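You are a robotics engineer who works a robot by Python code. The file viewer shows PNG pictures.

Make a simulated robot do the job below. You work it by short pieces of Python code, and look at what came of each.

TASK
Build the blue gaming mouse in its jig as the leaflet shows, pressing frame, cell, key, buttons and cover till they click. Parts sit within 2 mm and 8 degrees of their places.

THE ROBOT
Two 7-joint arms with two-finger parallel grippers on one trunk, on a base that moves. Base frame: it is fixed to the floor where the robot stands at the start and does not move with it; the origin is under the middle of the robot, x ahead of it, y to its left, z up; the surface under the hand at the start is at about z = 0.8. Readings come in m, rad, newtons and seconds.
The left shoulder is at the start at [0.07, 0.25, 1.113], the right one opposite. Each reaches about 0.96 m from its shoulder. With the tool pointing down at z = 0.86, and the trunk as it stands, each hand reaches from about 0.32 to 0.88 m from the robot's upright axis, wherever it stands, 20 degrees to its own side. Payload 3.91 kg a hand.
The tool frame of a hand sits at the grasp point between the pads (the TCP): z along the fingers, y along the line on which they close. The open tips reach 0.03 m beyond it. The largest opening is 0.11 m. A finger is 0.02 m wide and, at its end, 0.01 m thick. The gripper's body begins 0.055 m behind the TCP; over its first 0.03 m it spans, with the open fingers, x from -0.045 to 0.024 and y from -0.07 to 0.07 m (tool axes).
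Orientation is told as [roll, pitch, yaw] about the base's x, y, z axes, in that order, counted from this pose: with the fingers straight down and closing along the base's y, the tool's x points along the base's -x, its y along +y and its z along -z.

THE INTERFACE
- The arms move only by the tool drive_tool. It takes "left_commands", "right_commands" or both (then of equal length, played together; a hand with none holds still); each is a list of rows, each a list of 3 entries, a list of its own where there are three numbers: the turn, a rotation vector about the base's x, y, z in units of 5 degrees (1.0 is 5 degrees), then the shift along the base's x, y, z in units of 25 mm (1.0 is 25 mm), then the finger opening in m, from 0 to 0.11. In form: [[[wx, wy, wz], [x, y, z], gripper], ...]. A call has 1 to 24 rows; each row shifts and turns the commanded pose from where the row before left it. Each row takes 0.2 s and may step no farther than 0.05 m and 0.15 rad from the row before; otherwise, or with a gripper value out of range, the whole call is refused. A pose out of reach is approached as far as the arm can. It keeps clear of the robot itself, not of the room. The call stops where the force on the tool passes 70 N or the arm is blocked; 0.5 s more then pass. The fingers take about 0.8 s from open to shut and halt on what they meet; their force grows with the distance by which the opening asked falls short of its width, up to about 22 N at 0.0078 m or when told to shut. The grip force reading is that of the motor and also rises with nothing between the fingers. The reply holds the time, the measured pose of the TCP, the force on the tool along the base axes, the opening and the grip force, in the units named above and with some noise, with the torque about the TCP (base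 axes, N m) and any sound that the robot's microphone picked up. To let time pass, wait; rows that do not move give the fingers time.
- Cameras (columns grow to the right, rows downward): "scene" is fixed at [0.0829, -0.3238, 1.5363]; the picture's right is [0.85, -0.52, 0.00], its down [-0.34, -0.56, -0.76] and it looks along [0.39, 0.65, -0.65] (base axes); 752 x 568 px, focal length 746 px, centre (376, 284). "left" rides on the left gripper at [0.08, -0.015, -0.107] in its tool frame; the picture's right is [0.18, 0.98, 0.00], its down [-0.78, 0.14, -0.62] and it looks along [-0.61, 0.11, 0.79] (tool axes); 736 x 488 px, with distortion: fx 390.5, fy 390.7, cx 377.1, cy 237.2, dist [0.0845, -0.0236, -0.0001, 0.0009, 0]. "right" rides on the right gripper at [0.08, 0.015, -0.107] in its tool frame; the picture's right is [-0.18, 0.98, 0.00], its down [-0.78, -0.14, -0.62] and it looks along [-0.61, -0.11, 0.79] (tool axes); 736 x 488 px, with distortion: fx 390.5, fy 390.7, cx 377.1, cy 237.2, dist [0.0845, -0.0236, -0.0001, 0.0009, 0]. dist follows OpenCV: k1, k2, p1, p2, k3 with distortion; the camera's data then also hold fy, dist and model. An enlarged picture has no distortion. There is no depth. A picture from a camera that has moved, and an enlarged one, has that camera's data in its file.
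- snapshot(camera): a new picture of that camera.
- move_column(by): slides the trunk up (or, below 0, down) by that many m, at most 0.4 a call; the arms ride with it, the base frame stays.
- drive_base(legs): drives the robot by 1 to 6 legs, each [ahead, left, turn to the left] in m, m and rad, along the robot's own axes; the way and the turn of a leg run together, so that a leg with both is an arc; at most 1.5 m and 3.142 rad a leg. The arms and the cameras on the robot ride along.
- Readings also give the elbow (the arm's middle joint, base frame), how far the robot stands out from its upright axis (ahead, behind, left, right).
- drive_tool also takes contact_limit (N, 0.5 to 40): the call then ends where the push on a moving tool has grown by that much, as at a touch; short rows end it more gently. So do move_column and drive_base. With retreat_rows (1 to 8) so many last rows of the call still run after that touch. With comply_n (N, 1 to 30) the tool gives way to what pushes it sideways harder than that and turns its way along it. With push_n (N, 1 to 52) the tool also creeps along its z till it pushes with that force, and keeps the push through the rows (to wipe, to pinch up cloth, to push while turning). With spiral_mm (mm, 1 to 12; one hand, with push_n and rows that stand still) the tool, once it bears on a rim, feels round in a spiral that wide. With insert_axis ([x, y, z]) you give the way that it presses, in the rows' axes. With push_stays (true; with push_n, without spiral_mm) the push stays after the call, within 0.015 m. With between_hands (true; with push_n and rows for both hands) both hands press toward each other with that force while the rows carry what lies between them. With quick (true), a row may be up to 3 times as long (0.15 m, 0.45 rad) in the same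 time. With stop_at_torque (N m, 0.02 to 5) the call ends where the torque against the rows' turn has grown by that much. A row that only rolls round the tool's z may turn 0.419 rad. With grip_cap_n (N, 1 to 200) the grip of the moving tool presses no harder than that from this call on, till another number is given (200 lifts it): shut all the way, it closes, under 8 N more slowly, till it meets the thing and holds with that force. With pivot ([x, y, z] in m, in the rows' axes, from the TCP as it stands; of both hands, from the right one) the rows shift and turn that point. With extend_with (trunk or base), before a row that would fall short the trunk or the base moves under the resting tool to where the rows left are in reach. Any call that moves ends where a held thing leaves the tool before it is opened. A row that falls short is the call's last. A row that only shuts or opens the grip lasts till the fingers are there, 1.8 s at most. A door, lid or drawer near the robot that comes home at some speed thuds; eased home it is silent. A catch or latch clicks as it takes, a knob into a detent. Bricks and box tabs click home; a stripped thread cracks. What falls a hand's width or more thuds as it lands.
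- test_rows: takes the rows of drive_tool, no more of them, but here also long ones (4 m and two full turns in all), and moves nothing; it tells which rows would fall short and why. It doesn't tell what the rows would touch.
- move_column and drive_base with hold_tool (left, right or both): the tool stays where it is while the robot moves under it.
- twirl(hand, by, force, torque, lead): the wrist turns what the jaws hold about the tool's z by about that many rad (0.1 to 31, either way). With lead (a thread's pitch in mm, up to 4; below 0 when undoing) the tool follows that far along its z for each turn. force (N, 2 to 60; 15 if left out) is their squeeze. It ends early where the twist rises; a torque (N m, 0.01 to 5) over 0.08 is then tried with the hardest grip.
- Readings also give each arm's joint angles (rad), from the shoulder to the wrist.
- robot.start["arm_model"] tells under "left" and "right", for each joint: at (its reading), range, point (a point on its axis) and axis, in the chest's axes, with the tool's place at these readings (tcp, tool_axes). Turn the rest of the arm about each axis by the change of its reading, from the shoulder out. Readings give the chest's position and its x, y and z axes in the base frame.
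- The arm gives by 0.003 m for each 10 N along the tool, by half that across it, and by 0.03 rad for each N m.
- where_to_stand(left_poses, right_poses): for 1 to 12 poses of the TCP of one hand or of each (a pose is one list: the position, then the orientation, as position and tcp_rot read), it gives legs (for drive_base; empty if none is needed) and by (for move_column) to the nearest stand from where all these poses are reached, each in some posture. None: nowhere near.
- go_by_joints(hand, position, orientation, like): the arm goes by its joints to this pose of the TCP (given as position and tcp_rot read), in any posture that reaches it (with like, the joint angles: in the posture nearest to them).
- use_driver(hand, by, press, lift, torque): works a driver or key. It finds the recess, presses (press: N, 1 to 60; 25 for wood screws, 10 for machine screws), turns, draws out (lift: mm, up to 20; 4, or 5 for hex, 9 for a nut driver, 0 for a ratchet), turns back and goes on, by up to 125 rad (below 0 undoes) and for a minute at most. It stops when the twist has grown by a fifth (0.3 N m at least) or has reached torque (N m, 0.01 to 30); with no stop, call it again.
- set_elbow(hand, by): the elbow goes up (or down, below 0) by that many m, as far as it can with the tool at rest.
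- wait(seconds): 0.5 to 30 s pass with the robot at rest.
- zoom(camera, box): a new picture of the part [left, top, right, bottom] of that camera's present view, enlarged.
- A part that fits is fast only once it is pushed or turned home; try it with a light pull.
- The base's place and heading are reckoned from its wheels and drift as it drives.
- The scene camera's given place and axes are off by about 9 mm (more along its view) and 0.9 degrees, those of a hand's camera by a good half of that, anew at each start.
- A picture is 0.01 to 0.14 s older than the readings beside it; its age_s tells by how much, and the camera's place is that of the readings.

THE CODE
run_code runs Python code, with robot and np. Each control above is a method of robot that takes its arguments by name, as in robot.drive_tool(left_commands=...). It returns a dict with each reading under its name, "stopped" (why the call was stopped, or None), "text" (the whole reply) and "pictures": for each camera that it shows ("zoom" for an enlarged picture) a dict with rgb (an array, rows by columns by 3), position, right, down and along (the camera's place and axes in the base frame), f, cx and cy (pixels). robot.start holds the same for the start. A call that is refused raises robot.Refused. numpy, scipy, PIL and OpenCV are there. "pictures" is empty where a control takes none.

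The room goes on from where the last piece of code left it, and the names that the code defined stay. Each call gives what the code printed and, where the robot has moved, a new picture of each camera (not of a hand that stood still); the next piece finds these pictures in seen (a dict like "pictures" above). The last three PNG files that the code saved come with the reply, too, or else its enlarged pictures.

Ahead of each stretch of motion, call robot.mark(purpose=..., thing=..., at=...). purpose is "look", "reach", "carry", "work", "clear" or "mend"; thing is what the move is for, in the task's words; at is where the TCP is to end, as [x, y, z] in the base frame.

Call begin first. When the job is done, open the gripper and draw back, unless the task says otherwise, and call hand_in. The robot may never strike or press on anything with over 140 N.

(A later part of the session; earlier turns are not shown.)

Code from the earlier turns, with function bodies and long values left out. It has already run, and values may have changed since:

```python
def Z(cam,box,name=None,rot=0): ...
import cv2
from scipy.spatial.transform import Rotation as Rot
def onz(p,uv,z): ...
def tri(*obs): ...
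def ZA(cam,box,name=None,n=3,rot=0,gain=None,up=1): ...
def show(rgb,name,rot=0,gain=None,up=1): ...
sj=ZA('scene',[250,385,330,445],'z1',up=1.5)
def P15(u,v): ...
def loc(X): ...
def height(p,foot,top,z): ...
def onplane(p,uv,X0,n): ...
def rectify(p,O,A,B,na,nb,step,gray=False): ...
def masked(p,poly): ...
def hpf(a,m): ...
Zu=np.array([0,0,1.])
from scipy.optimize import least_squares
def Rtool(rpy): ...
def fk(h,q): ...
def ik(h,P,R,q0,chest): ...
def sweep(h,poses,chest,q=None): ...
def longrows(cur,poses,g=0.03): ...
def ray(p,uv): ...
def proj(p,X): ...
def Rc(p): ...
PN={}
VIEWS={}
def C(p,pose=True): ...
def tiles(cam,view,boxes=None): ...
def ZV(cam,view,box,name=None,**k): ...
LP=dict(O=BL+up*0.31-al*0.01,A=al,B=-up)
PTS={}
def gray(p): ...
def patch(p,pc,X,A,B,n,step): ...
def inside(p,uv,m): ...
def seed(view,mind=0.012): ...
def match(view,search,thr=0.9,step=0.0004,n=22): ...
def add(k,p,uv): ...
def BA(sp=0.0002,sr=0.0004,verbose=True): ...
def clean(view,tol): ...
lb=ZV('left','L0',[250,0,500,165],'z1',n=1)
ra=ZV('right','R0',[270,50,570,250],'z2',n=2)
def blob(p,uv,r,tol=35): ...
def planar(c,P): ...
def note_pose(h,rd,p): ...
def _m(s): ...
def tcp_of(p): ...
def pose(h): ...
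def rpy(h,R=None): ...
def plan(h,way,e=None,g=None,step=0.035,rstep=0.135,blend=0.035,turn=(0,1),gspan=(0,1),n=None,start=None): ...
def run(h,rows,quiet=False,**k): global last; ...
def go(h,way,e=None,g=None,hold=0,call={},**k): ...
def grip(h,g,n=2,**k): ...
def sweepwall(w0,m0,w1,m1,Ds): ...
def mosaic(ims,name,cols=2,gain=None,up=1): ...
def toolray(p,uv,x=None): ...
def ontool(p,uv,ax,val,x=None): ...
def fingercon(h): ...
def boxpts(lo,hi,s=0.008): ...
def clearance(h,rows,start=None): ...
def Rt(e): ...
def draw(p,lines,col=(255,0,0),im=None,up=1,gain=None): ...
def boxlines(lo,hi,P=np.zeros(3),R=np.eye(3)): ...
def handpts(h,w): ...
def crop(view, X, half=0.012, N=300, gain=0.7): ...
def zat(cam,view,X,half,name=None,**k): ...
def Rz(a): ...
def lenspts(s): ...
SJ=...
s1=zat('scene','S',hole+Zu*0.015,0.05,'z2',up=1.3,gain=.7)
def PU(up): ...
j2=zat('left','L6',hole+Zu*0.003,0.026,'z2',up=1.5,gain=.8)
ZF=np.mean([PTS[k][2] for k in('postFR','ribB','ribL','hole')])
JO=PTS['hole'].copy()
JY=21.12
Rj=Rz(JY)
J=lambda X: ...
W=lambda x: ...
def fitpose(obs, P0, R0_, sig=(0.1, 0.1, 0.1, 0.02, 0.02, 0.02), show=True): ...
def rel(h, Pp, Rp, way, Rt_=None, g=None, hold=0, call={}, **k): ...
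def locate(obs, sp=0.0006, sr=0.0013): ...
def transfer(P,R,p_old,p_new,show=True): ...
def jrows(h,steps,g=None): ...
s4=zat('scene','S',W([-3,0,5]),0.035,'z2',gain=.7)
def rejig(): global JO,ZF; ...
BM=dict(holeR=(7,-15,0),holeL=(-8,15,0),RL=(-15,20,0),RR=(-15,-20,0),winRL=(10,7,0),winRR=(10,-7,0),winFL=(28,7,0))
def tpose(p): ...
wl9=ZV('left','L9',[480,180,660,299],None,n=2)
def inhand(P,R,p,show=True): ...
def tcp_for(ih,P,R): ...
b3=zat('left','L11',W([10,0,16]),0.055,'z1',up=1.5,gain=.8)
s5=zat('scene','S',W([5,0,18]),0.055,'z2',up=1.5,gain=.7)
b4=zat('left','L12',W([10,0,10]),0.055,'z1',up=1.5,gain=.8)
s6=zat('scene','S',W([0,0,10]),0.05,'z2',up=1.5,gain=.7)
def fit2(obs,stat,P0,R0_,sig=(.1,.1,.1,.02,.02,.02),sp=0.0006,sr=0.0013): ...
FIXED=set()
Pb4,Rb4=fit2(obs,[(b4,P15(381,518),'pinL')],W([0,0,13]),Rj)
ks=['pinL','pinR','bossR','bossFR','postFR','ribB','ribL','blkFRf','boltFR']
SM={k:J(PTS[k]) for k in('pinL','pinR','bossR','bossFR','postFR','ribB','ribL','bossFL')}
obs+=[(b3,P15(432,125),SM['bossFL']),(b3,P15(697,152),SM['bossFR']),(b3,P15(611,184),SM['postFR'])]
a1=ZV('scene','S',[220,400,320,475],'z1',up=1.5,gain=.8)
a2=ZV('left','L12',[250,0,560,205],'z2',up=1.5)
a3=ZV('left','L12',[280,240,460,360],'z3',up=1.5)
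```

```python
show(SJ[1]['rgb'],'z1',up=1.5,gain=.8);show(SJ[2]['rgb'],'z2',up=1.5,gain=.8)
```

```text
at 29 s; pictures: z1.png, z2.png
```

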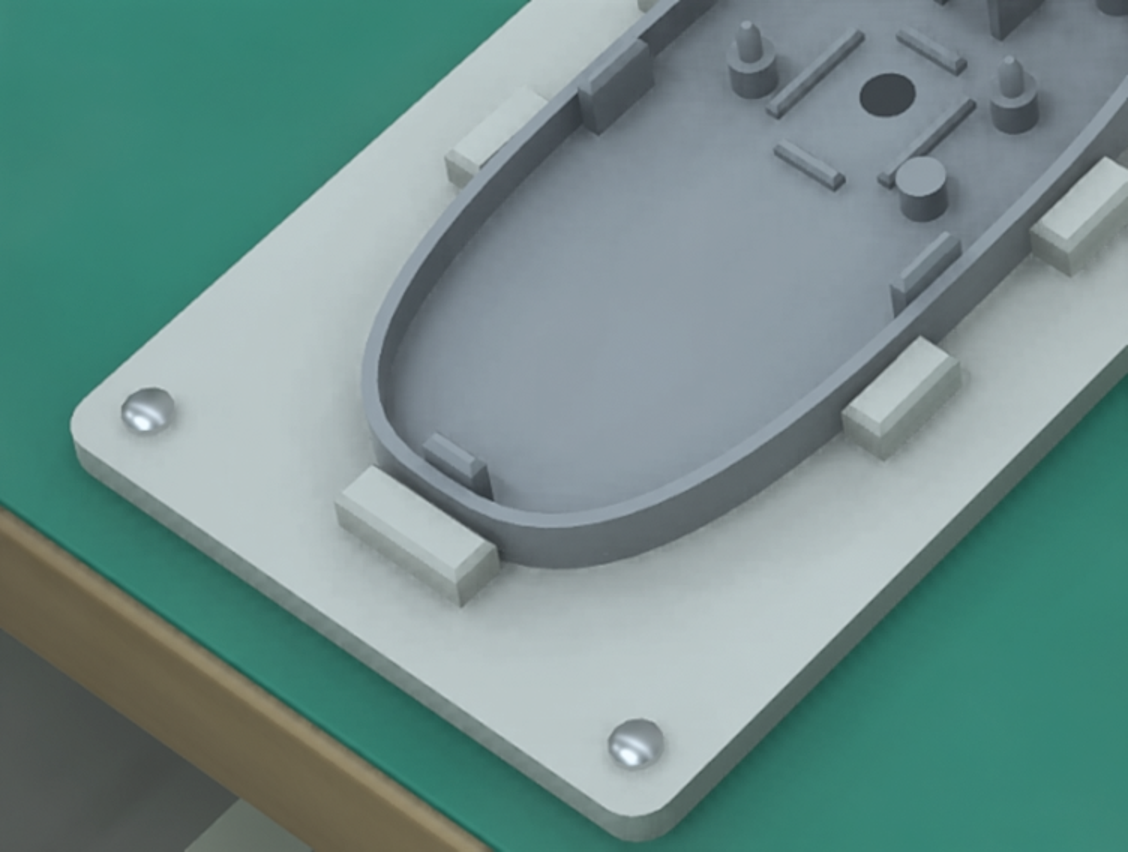

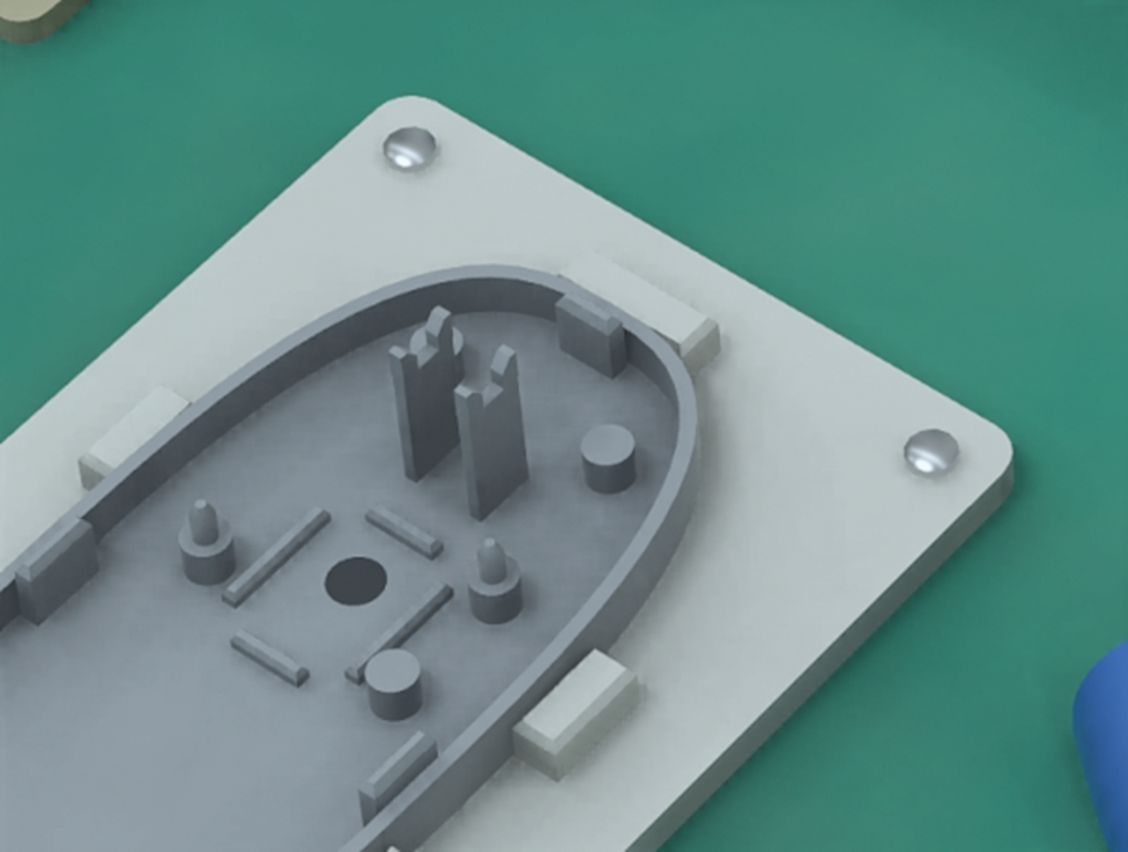

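```python
s_1,s_2=SJ[1],SJ[2]
add('boltFL',s_2,P15(410,148));add('boltFL',a2,P15(120,158));add('boltFR',s_2,P15(931,452));add('boltFR',a2,P15(960,322))
add('boltRR',s_1,P15(636,743));add('boltRR',a3,P15(842,643));add('blkNR',s_2,P15(721,351));add('blkNR',a2,P15(655,283))
obsB=[(b4,P15(*uv),BM[k]) for k,uv in dict(holeR=(689,443),holeL=(375,516),RL=(323,561),RR=(686,612),winRL=(478,386),winFL=(508,222),redL=(423,262),redR=(733,313),pwRL=(477,566)).items()]
obsB+=[(s6,P15(*uv),BM[k]) for k,uv in dict(holeL=(368,396),RL=(273,422),RR=(614,625),winRL=(574,312),winRR=(690,379),redL=(626,124),pwRL=(431,486)).items()]
for k,uv in dict(holeL=(375,516),RL=(323,561),RR=(686,612),redL=(423,262)).items(): add('_b12'+k,b4,P15(*uv))
for k,uv in dict(holeL=(368,396),RL=(273,422),RR=(614,625),redL=(626,124)).items(): add('_b12'+k,s6,P15(*uv))
BA(0.0006,0.0013,verbose=False);rejig();FIXED={'L12'};print(PN['L12']*1000)
for k in('boltFL','boltFR','boltRR','blkNR'): print(k,J(PTS[k]))
SM={k:J(PTS[k]) for k in('pinL','pinR','bossR','bossFR','postFR','ribB','ribL')}
fl_=lambda p,uv,z=0:J(onz(C(p),P15(*uv),ZF+z/1000))
SM['tabLr']=fl_(sj,(118,536));SM['tabLf']=fl_(sj,(194,467));SM['tabBr']=fl_(s_1,(494,499));SM['ribBo']=fl_(sj,(445,617));SM['ribBl']=fl_(sj,(360,566))
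SM['postLtop']=J(tri((C(sj),P15(569,199)),(C(j2),P15(506,387)))[0]);SM['postRtop']=J(tri((C(sj),P15(652,247)),(C(j2),P15(746,431)))[0])
SM['postLtopF']=J(tri((C(sj),P15(622,148)),(C(j2),P15(544,235)))[0]);SM['postRtopF']=J(tri((C(sj),P15(703,197)),(C(j2),P15(796,283)))[0])
for k in SM: print(k,np.round(SM[k],2))
obs=[(s6,P15(*uv),SM[k]) for k,uv in dict(pinL=(376,389),tabLr=(164,537),tabLf=(240,465),ribBo=(501,622),ribBl=(412,569),postLtop=(633,199),postLtopF=(682,147)).items()]
obs+=[(a1,P15(327,666),SM['tabBr']),(a3,P15(501,533),SM['tabBr']),(b4,P15(381,518),SM['pinL']),(b4,P15(512,397),SM['postLtop']),(b4,P15(618,407),SM['postRtop']),(b4,P15(523,331),SM['postLtopF']),(b4,P15(634,338),SM['postRtopF'])]
Ps,Rs=fit2(obs,[],JO,Rj,sig=(.1,.1,.1,.005,.005,.005))
Pb4,Rb4=fit2(obsB,[],W([0,0,13]),Rj);ih=inhand(Pb4,Rb4,b4)
for k,p in(('holeL','pinL'),('holeR','pinR')): print(k,np.round(J(Pb4+Rb4@BM[k]/1000),2),np.round(J(Ps+Rs@SM[p]/1000),2))
T,RT=tpose(b4)
for x in(-.01,.01):
    for y in(-.03,-.02,.02,.03): print(np.round(J(T+RT@[x,y,.03]),1),np.round((T+RT@[x,y,.03]-Ps)@Rs*1000,1))
print('blocks',fl_(s_2,(557,779),-2),fl_(s_2,(517,754),-2),fl_(s_1,(881,458),-2),fl_(s_1,(845,432),-2),fl_(s_1,(461,604),-2),fl_(s_1,(500,568),-2),J(height(C(s_1),P15(461,604),P15(456,567),ZF-.002)))
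```

```text
JO [0.3018 0.2608 0.8072]
[-0.0397  0.5451 -0.46    0.2271  0.3807 -0.227 ]
boltFL [53.6577 39.739  -0.8572]
boltFR [ 53.7996 -39.9307  -1.0042]
boltRR [-87.8324 -39.9698  -1.294 ]
blkNR [ 51.7099 -10.3566  -1.5882]
pinL [-7.99 15.   10.55]
pinR [  7.02 -14.95  10.5 ]
bossR [-10.   -15.03   4.97]
bossFR [ 29.08 -12.97   5.  ]
postFR [23.07 -5.65  0.05]
ribB [-13.39  -5.01  -0.09]
ribL [5.02 8.38 0.02]
tabLr [-25.61  25.01   0.  ]
tabLf [-15.7   24.99  -0.  ]
tabBr [-73.4   -3.54   0.  ]
ribBo [-15.01  -5.01   0.  ]
ribBl [-15.23   5.07   0.  ]
postLtop [15.3   4.91 21.48]
postRtop [15.41 -4.92 21.54]
postLtopF [22.71  4.97 21.51]
postRtopF [22.68 -4.81 21.47]
fit J [-0.62  0.48  2.91] rpy [ 4.58 -0.    2.29] res [0.05 0.06 0.2  0.34 0.19 0.23 0.08 0.36 0.14 0.12 0.23 0.17 0.22 0.09] {}
fit J [-1.54 -0.13 13.79] rpy [-0.31  0.13  0.33] res [0.16 0.1  0.22 0.33 0.14 0.12 0.07 0.04 0.07 0.04 0.1  0.29 0.25 0.18 0.12 0.14] {}
in hand [-11.46   0.06  27.1 ] [  -0.9     0.56 -179.72]
holeL [-9.63 14.94 13.77] [-9.17 14.26 14.63]
holeR [  5.39 -15.06  13.72] [  7.03 -14.96  12.18]
[-0.1 30.  11.2] [ 1.7 30.   5.9]
[-0.1 20.  11.1] [ 1.3 20.   6.6]
[ -0.  -20.   10.7] [ -0.2 -19.8   9.4]
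[ -0.  -30.   10.6] [ -0.6 -29.8  10.1]
[19.9 30.  11.4] [21.7 29.2  6.1]
[19.9 20.  11.3] [21.3 19.3  6.8]
[ 20.  -20.   10.8] [ 19.7 -20.6   9.6]
[ 20.  -30.   10.7] [ 19.4 -30.6  10.3]
blocks [ -6.7116 -35.6206  -2.    ] [ -6.7107 -29.7501  -2.    ] [-40.7664 -35.335   -2.    ] [-40.4792 -29.3052  -2.    ] [-85.584   -9.7139  -2.    ] [-79.1849  -9.8207  -2.    ] [-85.3705  -9.8725   4.9906]
at 29 s; pictures: none, as the robot has not moved
```

```python
robot.mark(purpose='mend',thing='bottom shell in its jig',at=list(pose('left')[0]+Rj@[.0005,-.0011,-.0002]))
r=run('left',jrows('left',[(0.25,-0.55,-0.1),(0.25,-0.55,-0.1),(0,0,0),(0,0,0)]))
b5=zat('left','L13',W([10,0,10]),0.055,None,n=2)
s7=zat('scene','S',W([-5,0,10]),0.055,None)
show(draw(b5,[[W(SM[k])] for k in SM if 'top' in k],up=1.5,gain=.8),'z1')
show(draw(s7,[[W(SM[k])] for k in('tabLr','tabLf','ribBo','ribBl','postLtop','postLtopF')],up=1.5,gain=.7),'z2')
```

```text
left [0.3123 0.2647 0.8473] [  -0.59    0.49 -158.87] F [0.5, 0.3, -0.3] T [0.02, -0.01, 0.0] w 0.0395 gf 7.8 stop None {'left_mean force': [0.02, 0.47, 0.1], 'right_mean force': [-0.03, -0.27, -0.11], "left joints allow a turn about the tool's z of": [1.396, -4.712]}
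at 30 s; pictures: scene, z1.png, z2.png
```

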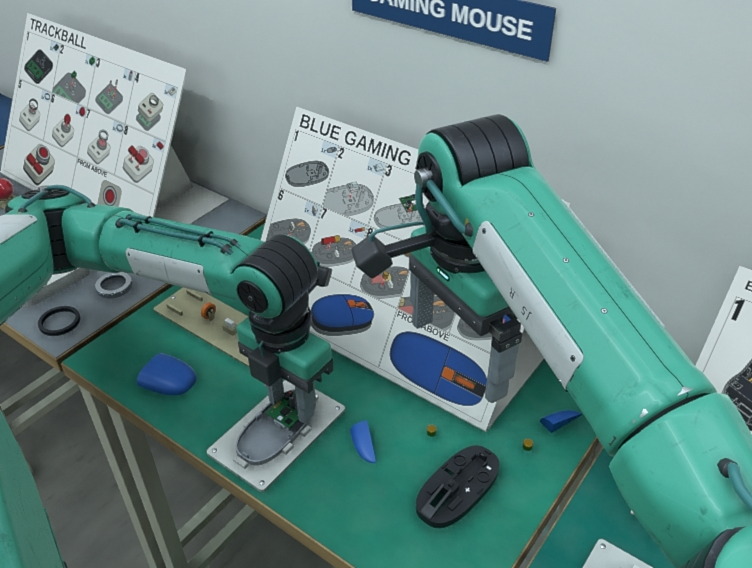

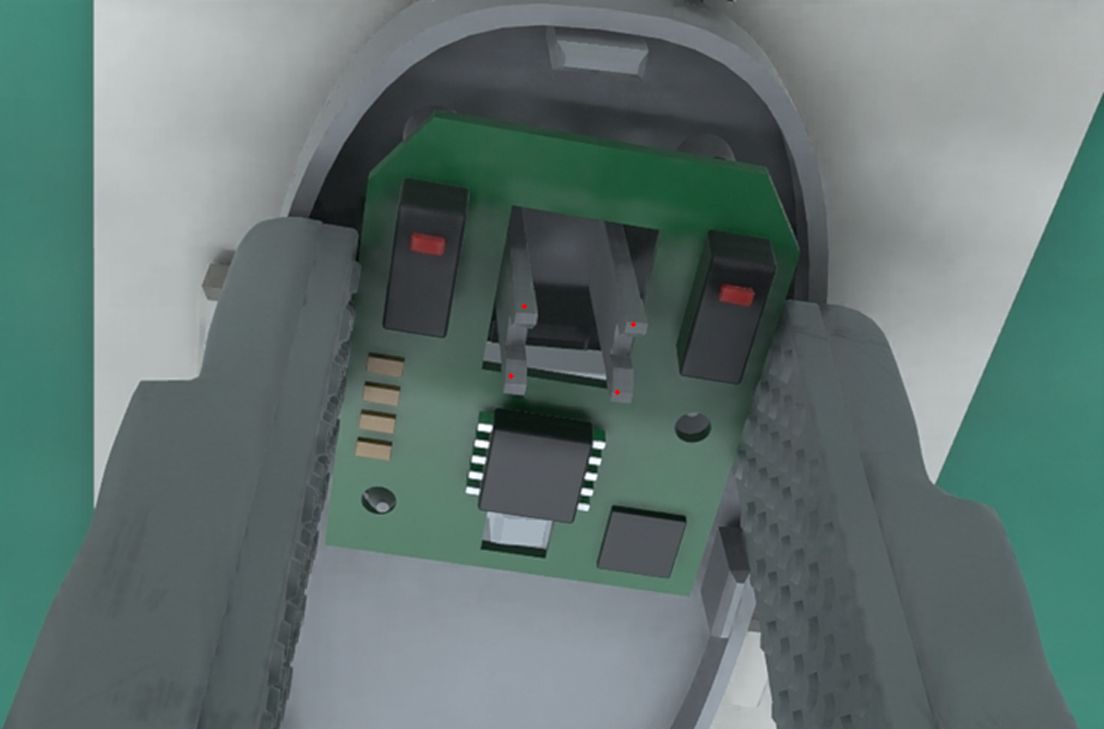

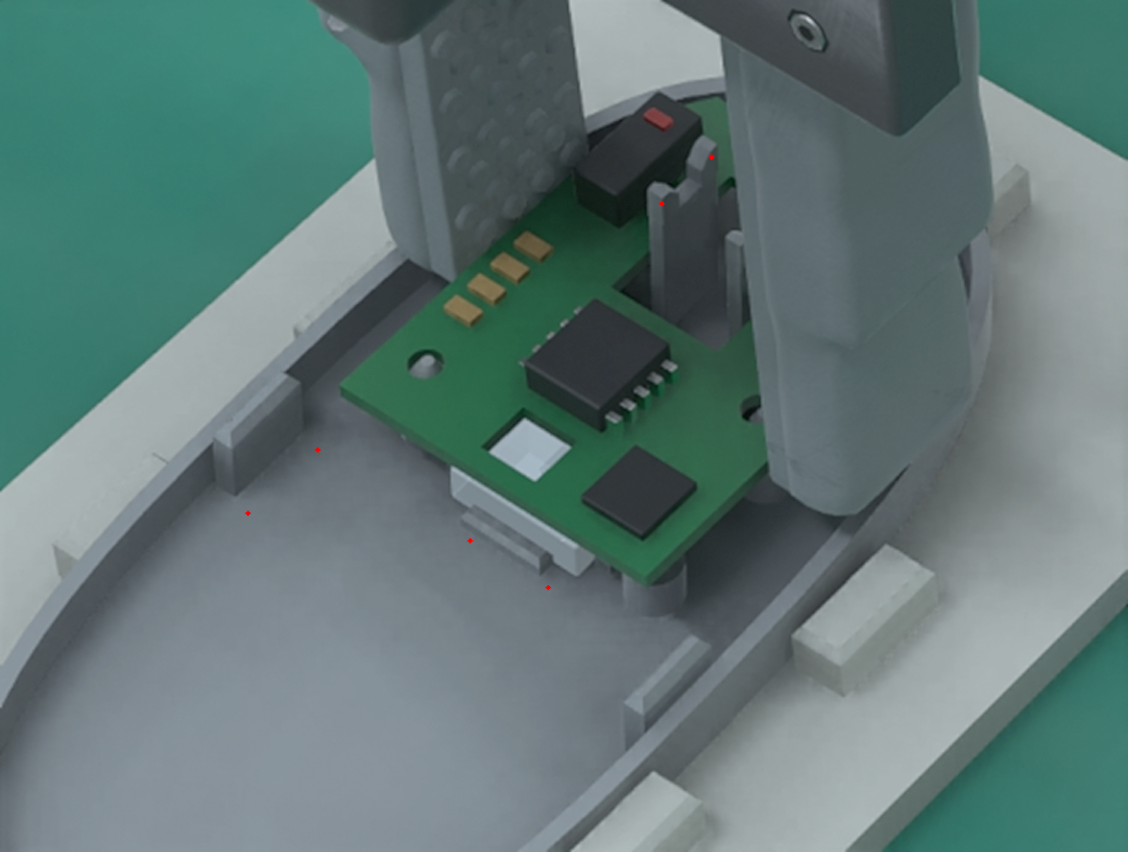

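```python
obsB=[(b5,P15(*uv),BM[k]) for k,uv in dict(holeR=(693,427),holeL=(379,500),RL=(327,545),RR=(690,596),winRL=(482,370),winFL=(512,206),redL=(427,246),redR=(737,296),pwRL=(481,550)).items()]
obsB+=[(s7,P15(*uv),BM[k]) for k,uv in dict(holeL=(425,364),RL=(339,387),RR=(649,573),winRL=(613,288),winRR=(719,349),redL=(658,118),pwRL=(483,447)).items()]
def bolt(h,view,k):
    p=zat(h,view,PTS[k],0.008,n=1);a=p['rgb'].astype(float).mean(2);bg=np.median(a)
    gx=np.hypot(cv2.Sobel(cv2.GaussianBlur(a,(0,0),2),cv2.CV_64F,1,0),cv2.Sobel(cv2.GaussianBlur(a,(0,0),2),cv2.CV_64F,0,1))
    return p
a4=ZV('left','L13',[250,0,560,205],'z1',up=1.5)
Pb5,Rb5=fit2(obsB,[],W([0,0,13]),Rj);ih=inhand(Pb5,Rb5,b5)
FIXED.add('L13')
obs=[(s7,P15(*uv),SM[k]) for k,uv in dict(pinL=(431,359),tabLr=(235,495),tabLf=(305,429),ribBo=(542,573),ribBl=(461,524),postLtop=(661,187),postLtopF=(706,141)).items()]
obs+=[(b5,P15(383,504),SM['pinL']),(b5,P15(514,387),SM['postLtop']),(b5,P15(620,396),SM['postRtop']),(b5,P15(526,320),SM['postLtopF']),(b5,P15(637,328),SM['postRtopF'])]
Ps,Rs=fit2(obs,[],JO,Rj,sig=(.1,.1,.1,.005,.005,.005))
for k,p in(('holeL','pinL'),('holeR','pinR')): print(k,np.round(J(Pb5+Rb5@BM[k]/1000),2),np.round(J(Ps+Rs@SM[p]/1000),2))
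```

```text
fit J [-0.39  0.38 12.65] rpy [-0.13  0.27  0.35] res [0.1  0.05 0.15 0.24 0.11 0.05 0.02 0.15 0.04 0.1  0.15 0.16 0.26 0.13 0.13 0.16] {'L13': array([-0. ,  0.5,  0. , -0.4,  0.2, -0.4])}
in hand [-11.94   0.14  27.75] [  -0.69    0.76 -179.69]
fit J [-0.02  0.98  1.9 ] rpy [3.88 0.15 1.72] res [0.19 0.29 0.09 0.11 0.15 0.26 0.15 0.11 0.07 0.16 0.25 0.19] {}
holeL [-8.49 15.45 12.7 ] [-8.4  14.99 13.46]
holeR [  6.54 -14.54  12.52] [  7.49 -14.42  11.34]
at 30 s; pictures: z1.png
```

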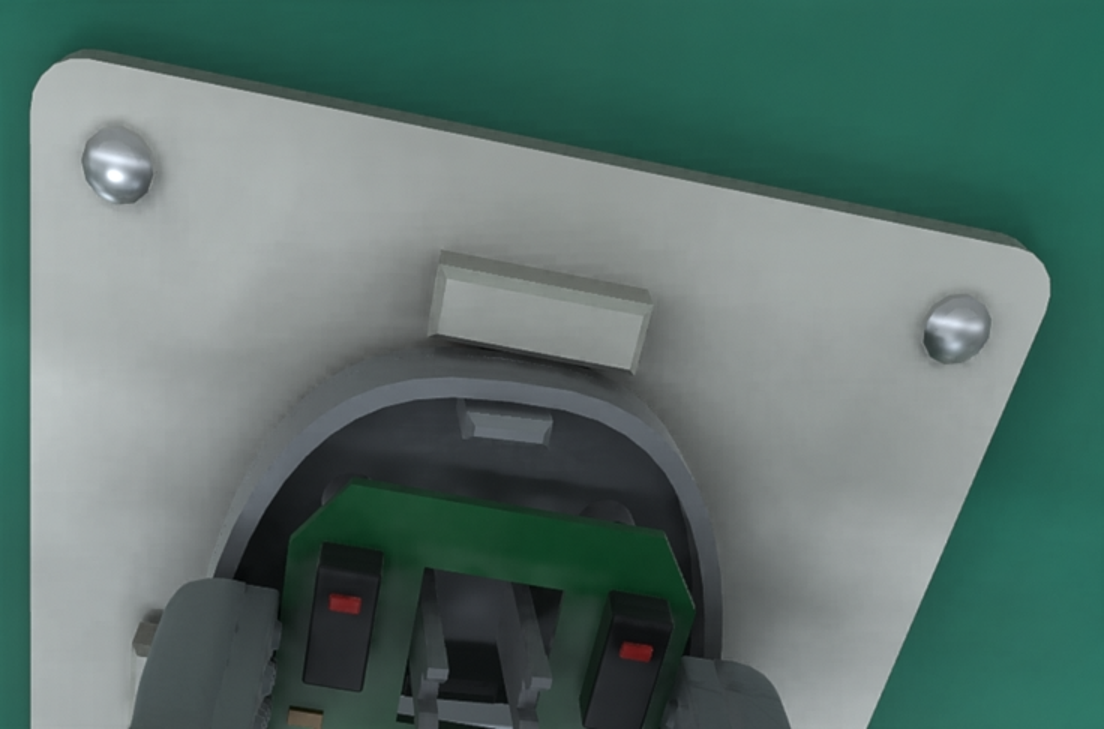

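```python
FIXED.discard('L13')
st=[(a4,P15(118,165),'boltFL'),(a4,P15(957,329),'boltFR'),(a4,P15(652,291),'blkNR')]
Pb5,Rb5=fit2(obsB,st,W([0,0,13]),Rj);ih=inhand(Pb5,Rb5,b5)
FIXED.add('L13')
Ps,Rs=fit2(obs,[],JO,Rj,sig=(.1,.1,.1,.005,.005,.005))
for k,p in(('holeL','pinL'),('holeR','pinR')): print(k,np.round(J(Pb5+Rb5@BM[k]/1000),2),np.round(J(Ps+Rs@SM[p]/1000),2))
T,RT=tpose(b5)
for y in(-.03,.03): print(np.round(J(T+RT@[0,y,.03]),1),np.round((T+RT@[0,y,.03]-Ps)@Rs*1000,1))
for x in[(-6.7,29.3,-2),(6.7,28.4,-2),(-28,29,-2),(-6.7,-29.3,-2),(-28,-29,-2),(-40,-28,-2)]: print(x,np.round(J(Ps+Rs@np.array(x)/1000),1))
```

```text
fit J [-0.95 -0.23 13.59] rpy [-0.14  0.18  0.37] res [0.1  0.08 0.18 0.3  0.13 0.1  0.02 0.09 0.05 0.07 0.11 0.2  0.27 0.12 0.08 0.16 0.11 0.03 0.07] {'L13': array([-1.3,  0.8, -0.4,  0. ,  1.1, -0.2])}
in hand [-11.59   0.09  27.3 ] [  -0.68    0.6  -179.7 ]
fit J [-0.55  0.37  2.85] rpy [3.85 0.11 1.73] res [0.21 0.25 0.08 0.13 0.15 0.24 0.14 0.13 0.07 0.19 0.26 0.14] {}
holeL [-9.05 14.84 13.63] [-8.94 14.39 14.4 ]
holeR [  5.99 -15.15  13.48] [  6.96 -15.03  12.3 ]
[10.6 29.9 11.3] [12.  29.7  6.5]
[ 10.7 -30.1  10.7] [ 10.3 -30.2   9.9]
(-6.7, 29.3, -2) [-8.1 29.5  2.8]
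(6.7, 28.4, -2) [ 5.3 29.   2.7]
(-28, 29, -2) [-29.4  28.6   2.9]
(-6.7, -29.3, -2) [ -6.4 -28.9  -1.1]
(-28, -29, -2) [-27.7 -29.3  -1. ]
(-40, -28, -2) [-39.7 -28.6  -1. ]
at 30 s; pictures: none, as the robot has not moved
```

```python
robot.mark(purpose='carry',thing='board',at=list(pose('left')[0]-Zu*0.0036))
r=run('left',jrows('left',[(0.25,0,-0.4,-0.15),(0.25,0,-0.5,-0.15),(0.1,0,-0.6),(0,0,-0.7),(0,0,-0.7),(0,0,-0.6),(0,0,0),(0,0,0)]),contact_limit=5)
b6=zat('left','L14',W([20,0,10]),0.07,None,n=2)
s8=zat('scene','S',W([-5,0,10]),0.055,None)
show(draw(b6,[[W(SM[k])] for k in SM if 'top' in k],up=1.5,gain=.8),'z1')
show(draw(s8,[[W(SM[k])] for k in('tabLr','tabLf','ribBo','ribBl','postLtop','postLtopF')],up=1.5,gain=.7),'z2')
```

```text
left [0.3129 0.2652 0.8448] [  -0.49    0.37 -158.84] F [0.0, 0.0, -0.6] T [-0.01, 0.03, 0.01] w 0.0395 gf 7.8 stop None {'left_mean force': [-0.47, -0.38, 0.28], 'right_mean force': [-0.39, 0.12, 0.08], "left joints allow a turn about the tool's z of": [1.396, -4.712]}
at 31 s; pictures: scene, left, z1.png, z2.png
```

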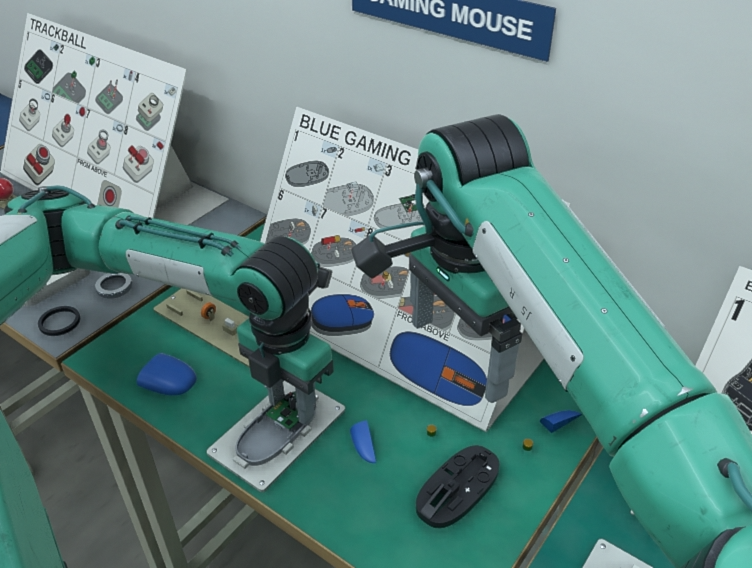

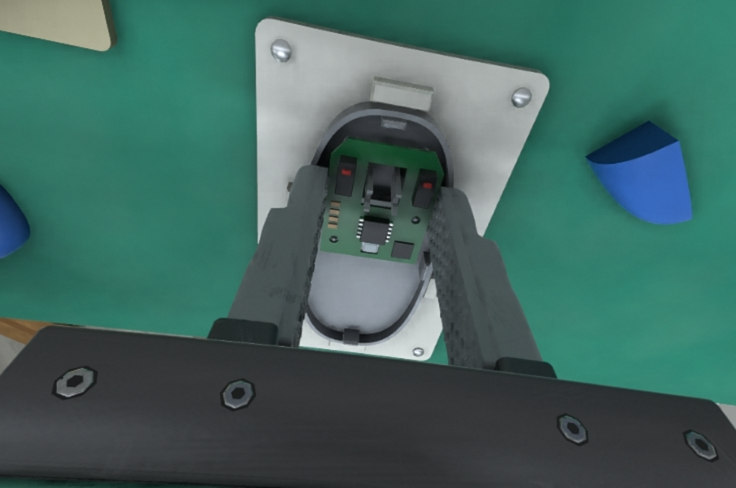

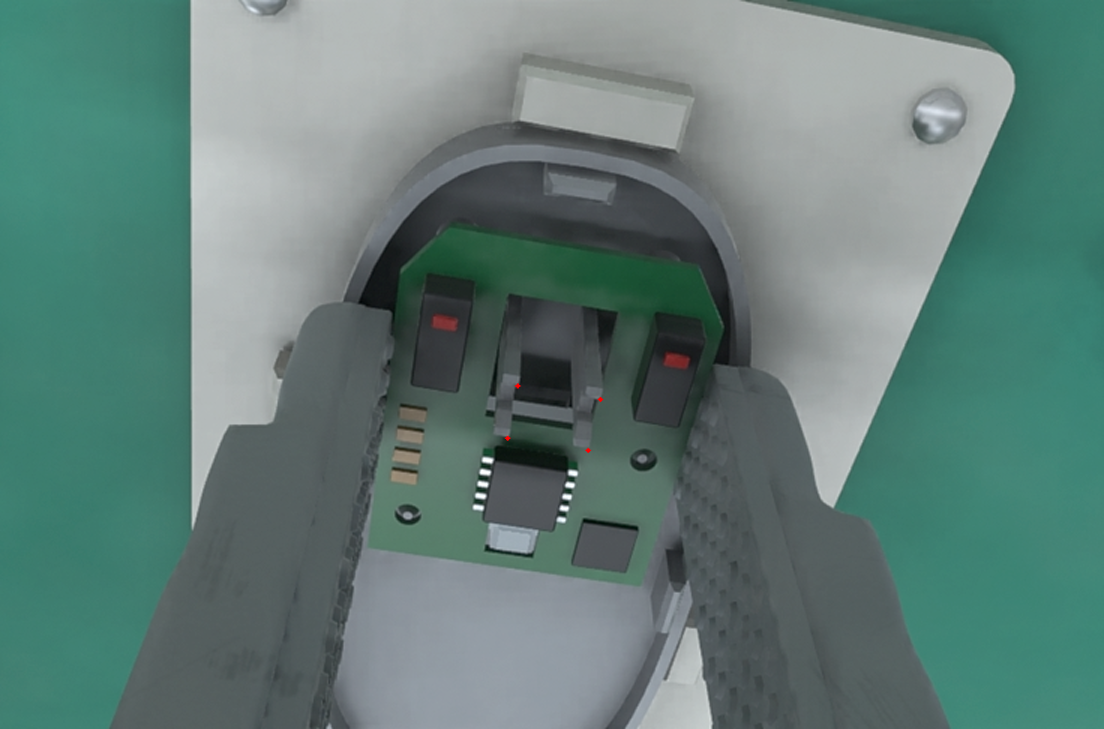

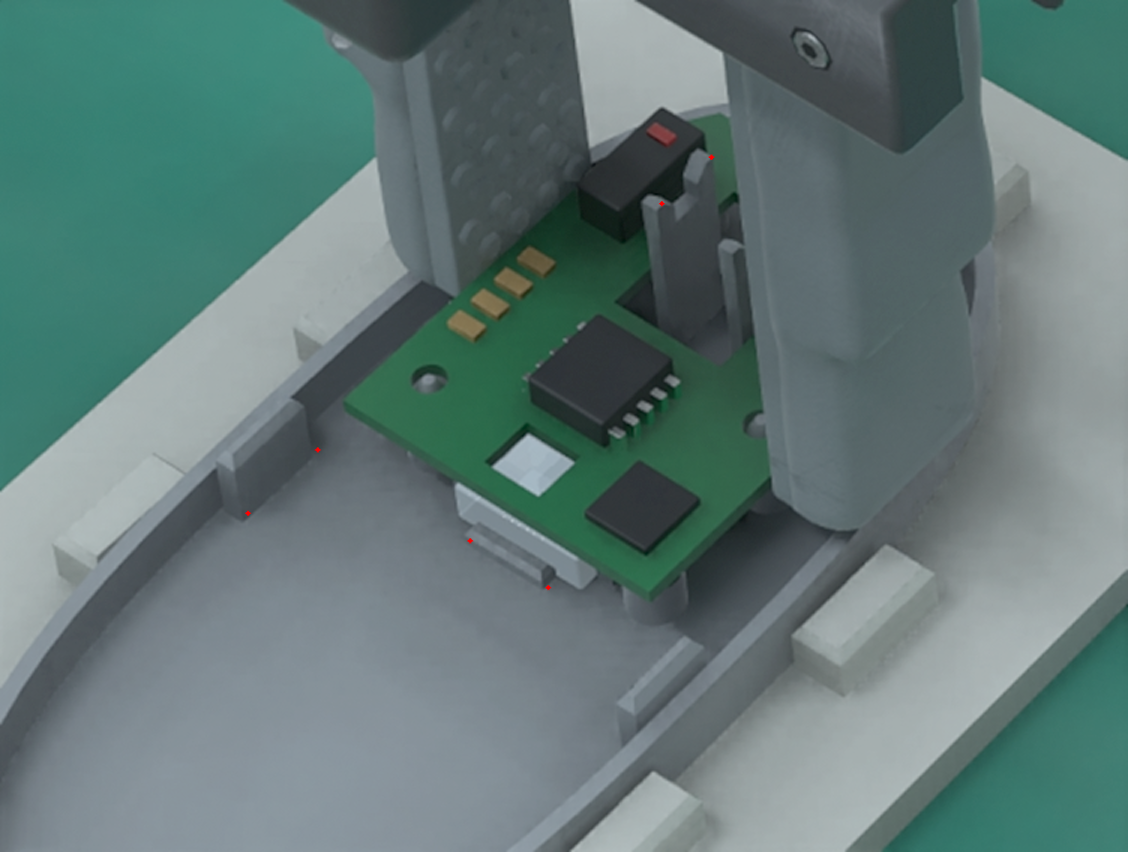

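```python
r=run('left',jrows('left',[(0,0,-0.7),(0,0,-0.6),(0,0,-0.5)]),contact_limit=3)
robot.mark(purpose='clear',thing='board',at=list(pose('left')[0]))
r=grip('left',0.046,n=1)
b7=zat('left','L15',W([20,0,10]),0.07,'z1',n=2,up=1.5,gain=.8)
s9=zat('scene','S',W([-5,0,10]),0.055,'z2',up=1.5,gain=.7)
swh=zat('scene','S',[0.297,0.497,0.815],0.028,'z3',up=1.5,gain=.7)
```

```text
left [0.3134 0.2645 0.843 ] [  -0.46    0.37 -158.88] F [-0.2, -0.2, 1.3] T [-0.02, -0.02, -0.01] w 0.0395 gf 7.7 stop None {"left joints allow a turn about the tool's z of": [1.396, -4.712]}
left [0.3111 0.2658 0.8428] [  -0.59    0.52 -159.  ] F [0.6, 0.9, 0.1] T [0.01, 0.01, 0.03] w 0.0455 gf 0.1 stop None {'left_mean force': [-0.17, 0.08, 0.82], 'right_mean force': [0.02, 0.07, -0.06], "left joints allow a turn about the tool's z of": [1.396, -4.712]}
at 33 s; pictures: scene, left, z1.png, z2.png, z3.png
```

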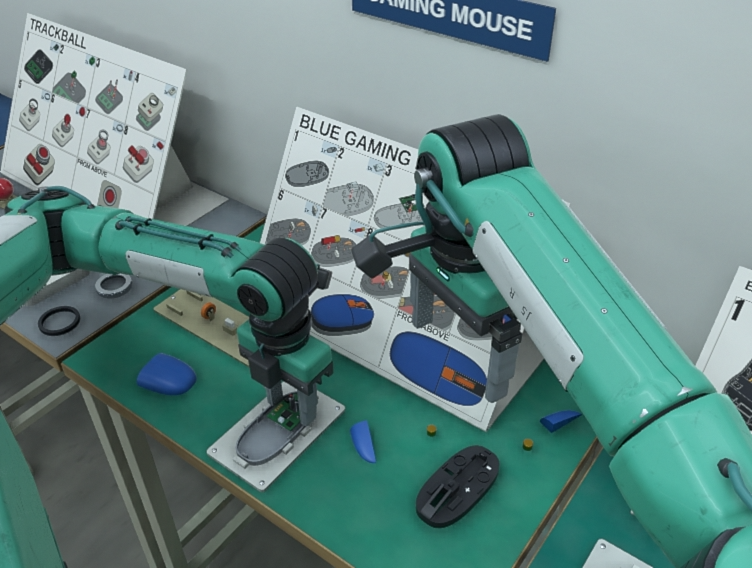

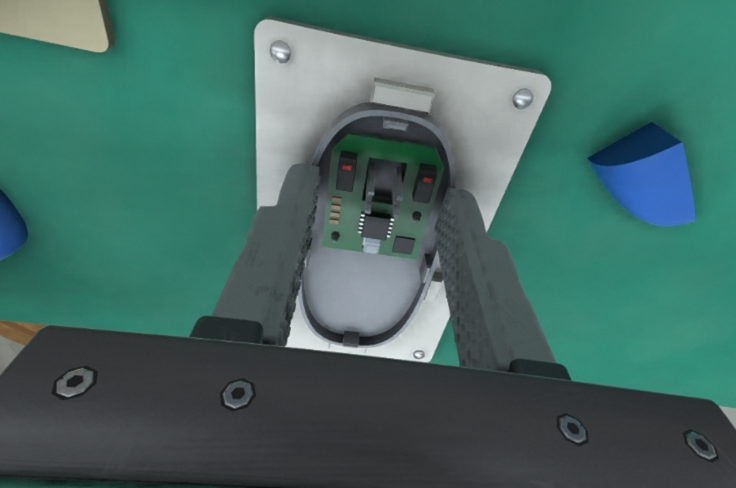

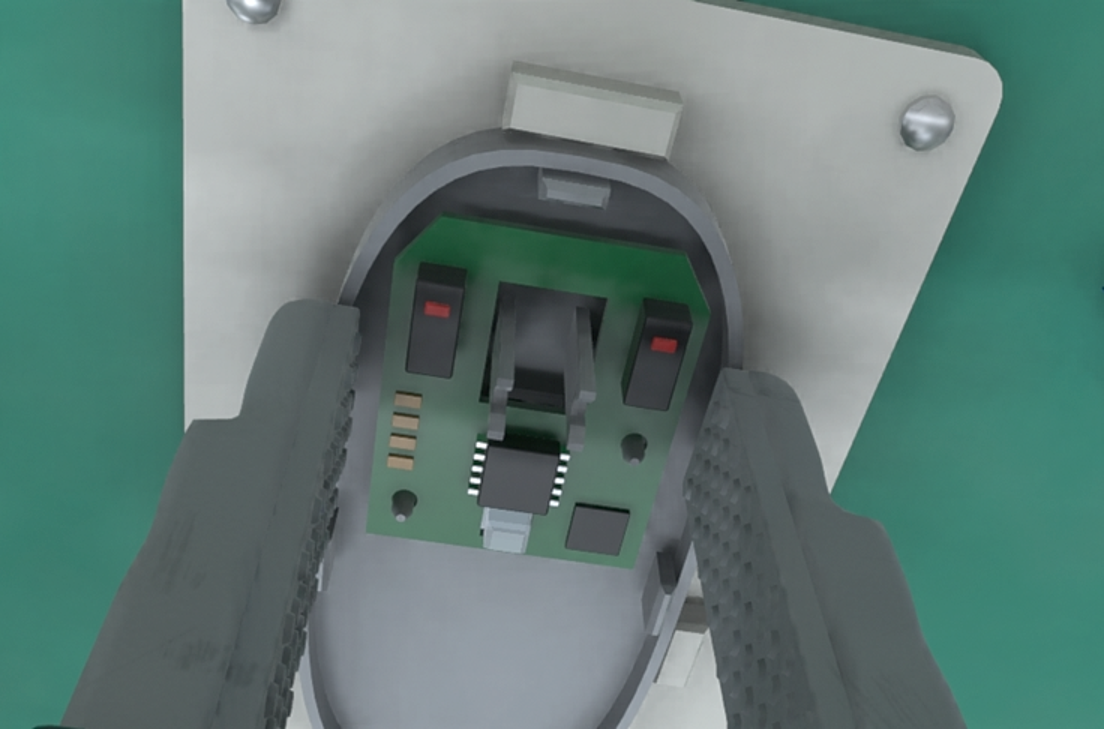

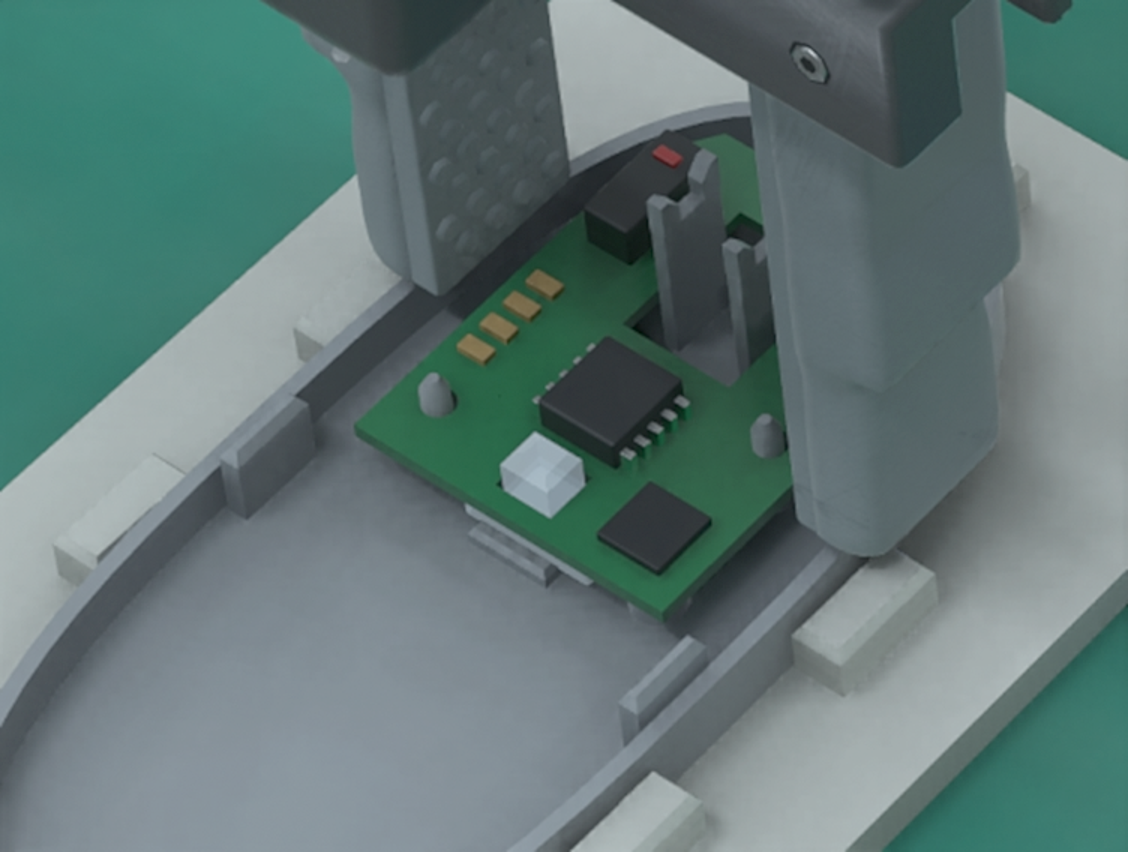

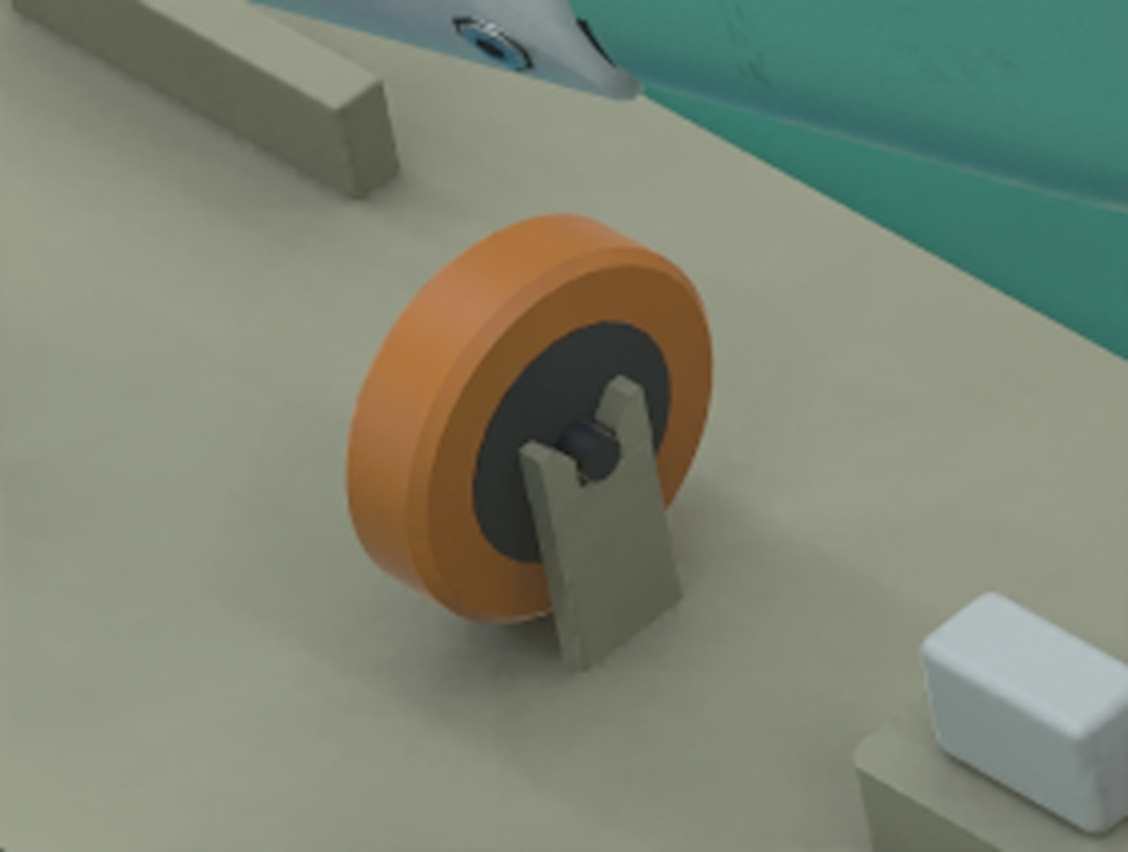

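```python
aR=tri((C(swh),P15(598,458)),(C(lb),(401,47)));aL=tri((C(wl9),(80,195)),(C(lb),(438,39)));print(J(aR[0]),aR[1],J(aL[0]),aL[1])
WC=(aR[0]+aL[0])/2;print(WC,J(WC))
for uv in[(581,672),(683,597),(535,446),(634,383)]: print(np.round(J(onplane(C(swh),P15(*uv),WC-Rj[:,1]*.0056,Rj[:,1]))-J(WC),2))
for uv in[(640,266),(429,500),(500,620),(712,370)]:
    x=J(onplane(C(swh),P15(*uv),WC-Rj[:,1]*.0035,Rj[:,1]))-J(WC);print(np.round(x,2),np.hypot(x[0],x[2]))
for uv in[(676,268),(696,243),(659,251),(712,201)]: print('slot',np.round(J(onplane(C(sj),P15(*uv),W([0,-5.65,0]),Rj[:,1])),2))
Nl=np.cross(LP['A'],LP['B']);Nl*=np.sign(Nl[2])
cBL=onplane(C(lb),(401,224),LP['O'],Nl);cBR=onplane(C(ra),(403,237),LP['O'],Nl);cTL=onplane(C(VIEWS['S'][0]),(212,27),LP['O'],Nl)
Pg=WC+Zu*(0.03+0.0055);e=[0,0,JY-180];P=pose('left')[0];way=[P+Zu*0.05,Pg+Zu*0.042,Pg+Zu*0.016]
cle=clearance('left',plan('left',way+[Pg],e,0.02,gspan=(.2,.7)));print(cle)
```

```text
[ 77.1    216.0108  11.7557] [0.36, 0.36] [ 77.0653 228.0683  10.6477] [0.22, 0.22]
[0.2937 0.4957 0.8184] [ 77.0827 222.0396  11.2017]
[ -3.62  -5.6  -14.53]
[  4.94  -5.6  -14.63]
[-3.59 -5.6   4.13]
[ 4.48 -5.6   3.42]
[ 8.17 -3.5   9.21] 12.314890978107986
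[-10.44  -3.5    3.6 ] 11.047261545318392
[-7.17 -3.5  -8.7 ] 11.273248169373163
[11.94 -3.5  -2.02] 12.11367243574692
slot [17.44 -5.65 17.29]
slot [20.26 -5.65 18.07]
slot [15.59 -5.65 21.31]
slot [22.82 -5.65 21.4 ]
[ 22.7 147.4  20.7]
at 33 s; pictures: none, as the robot has not moved
```

```python
WC=W([77.5,222,11.2]);Pg=WC+Zu*(0.03+0.0055);way=[P+Zu*0.05,Pg+Zu*0.042,Pg+Zu*0.012]
robot.mark(purpose='reach',thing='wheel',at=list(Pg))
r=go('left',way,e,0.02,gspan=(.2,.7),blend=0.025)
wh1=zat('left','L16',WC+Zu*0.003,0.035,'z1',n=2,up=1.5,gain=.8)
s10=zat('scene','S',W([5,0,10]),0.05,'z2',up=1.5,gain=.7)
s10b=ZV('scene','S',[220,400,320,475],None)
```

```text
left [0.2943 0.4945 0.8656] [  -0.03    0.02 -159.03] F [-0.8, -0.4, -0.4] T [0.03, 0.01, 0.03] w 0.0203 gf 0.1 stop None {"left joints allow a turn about the tool's z of": [0.698, -5.236]}
at 36 s; pictures: scene, left, z1.png, z2.png
```

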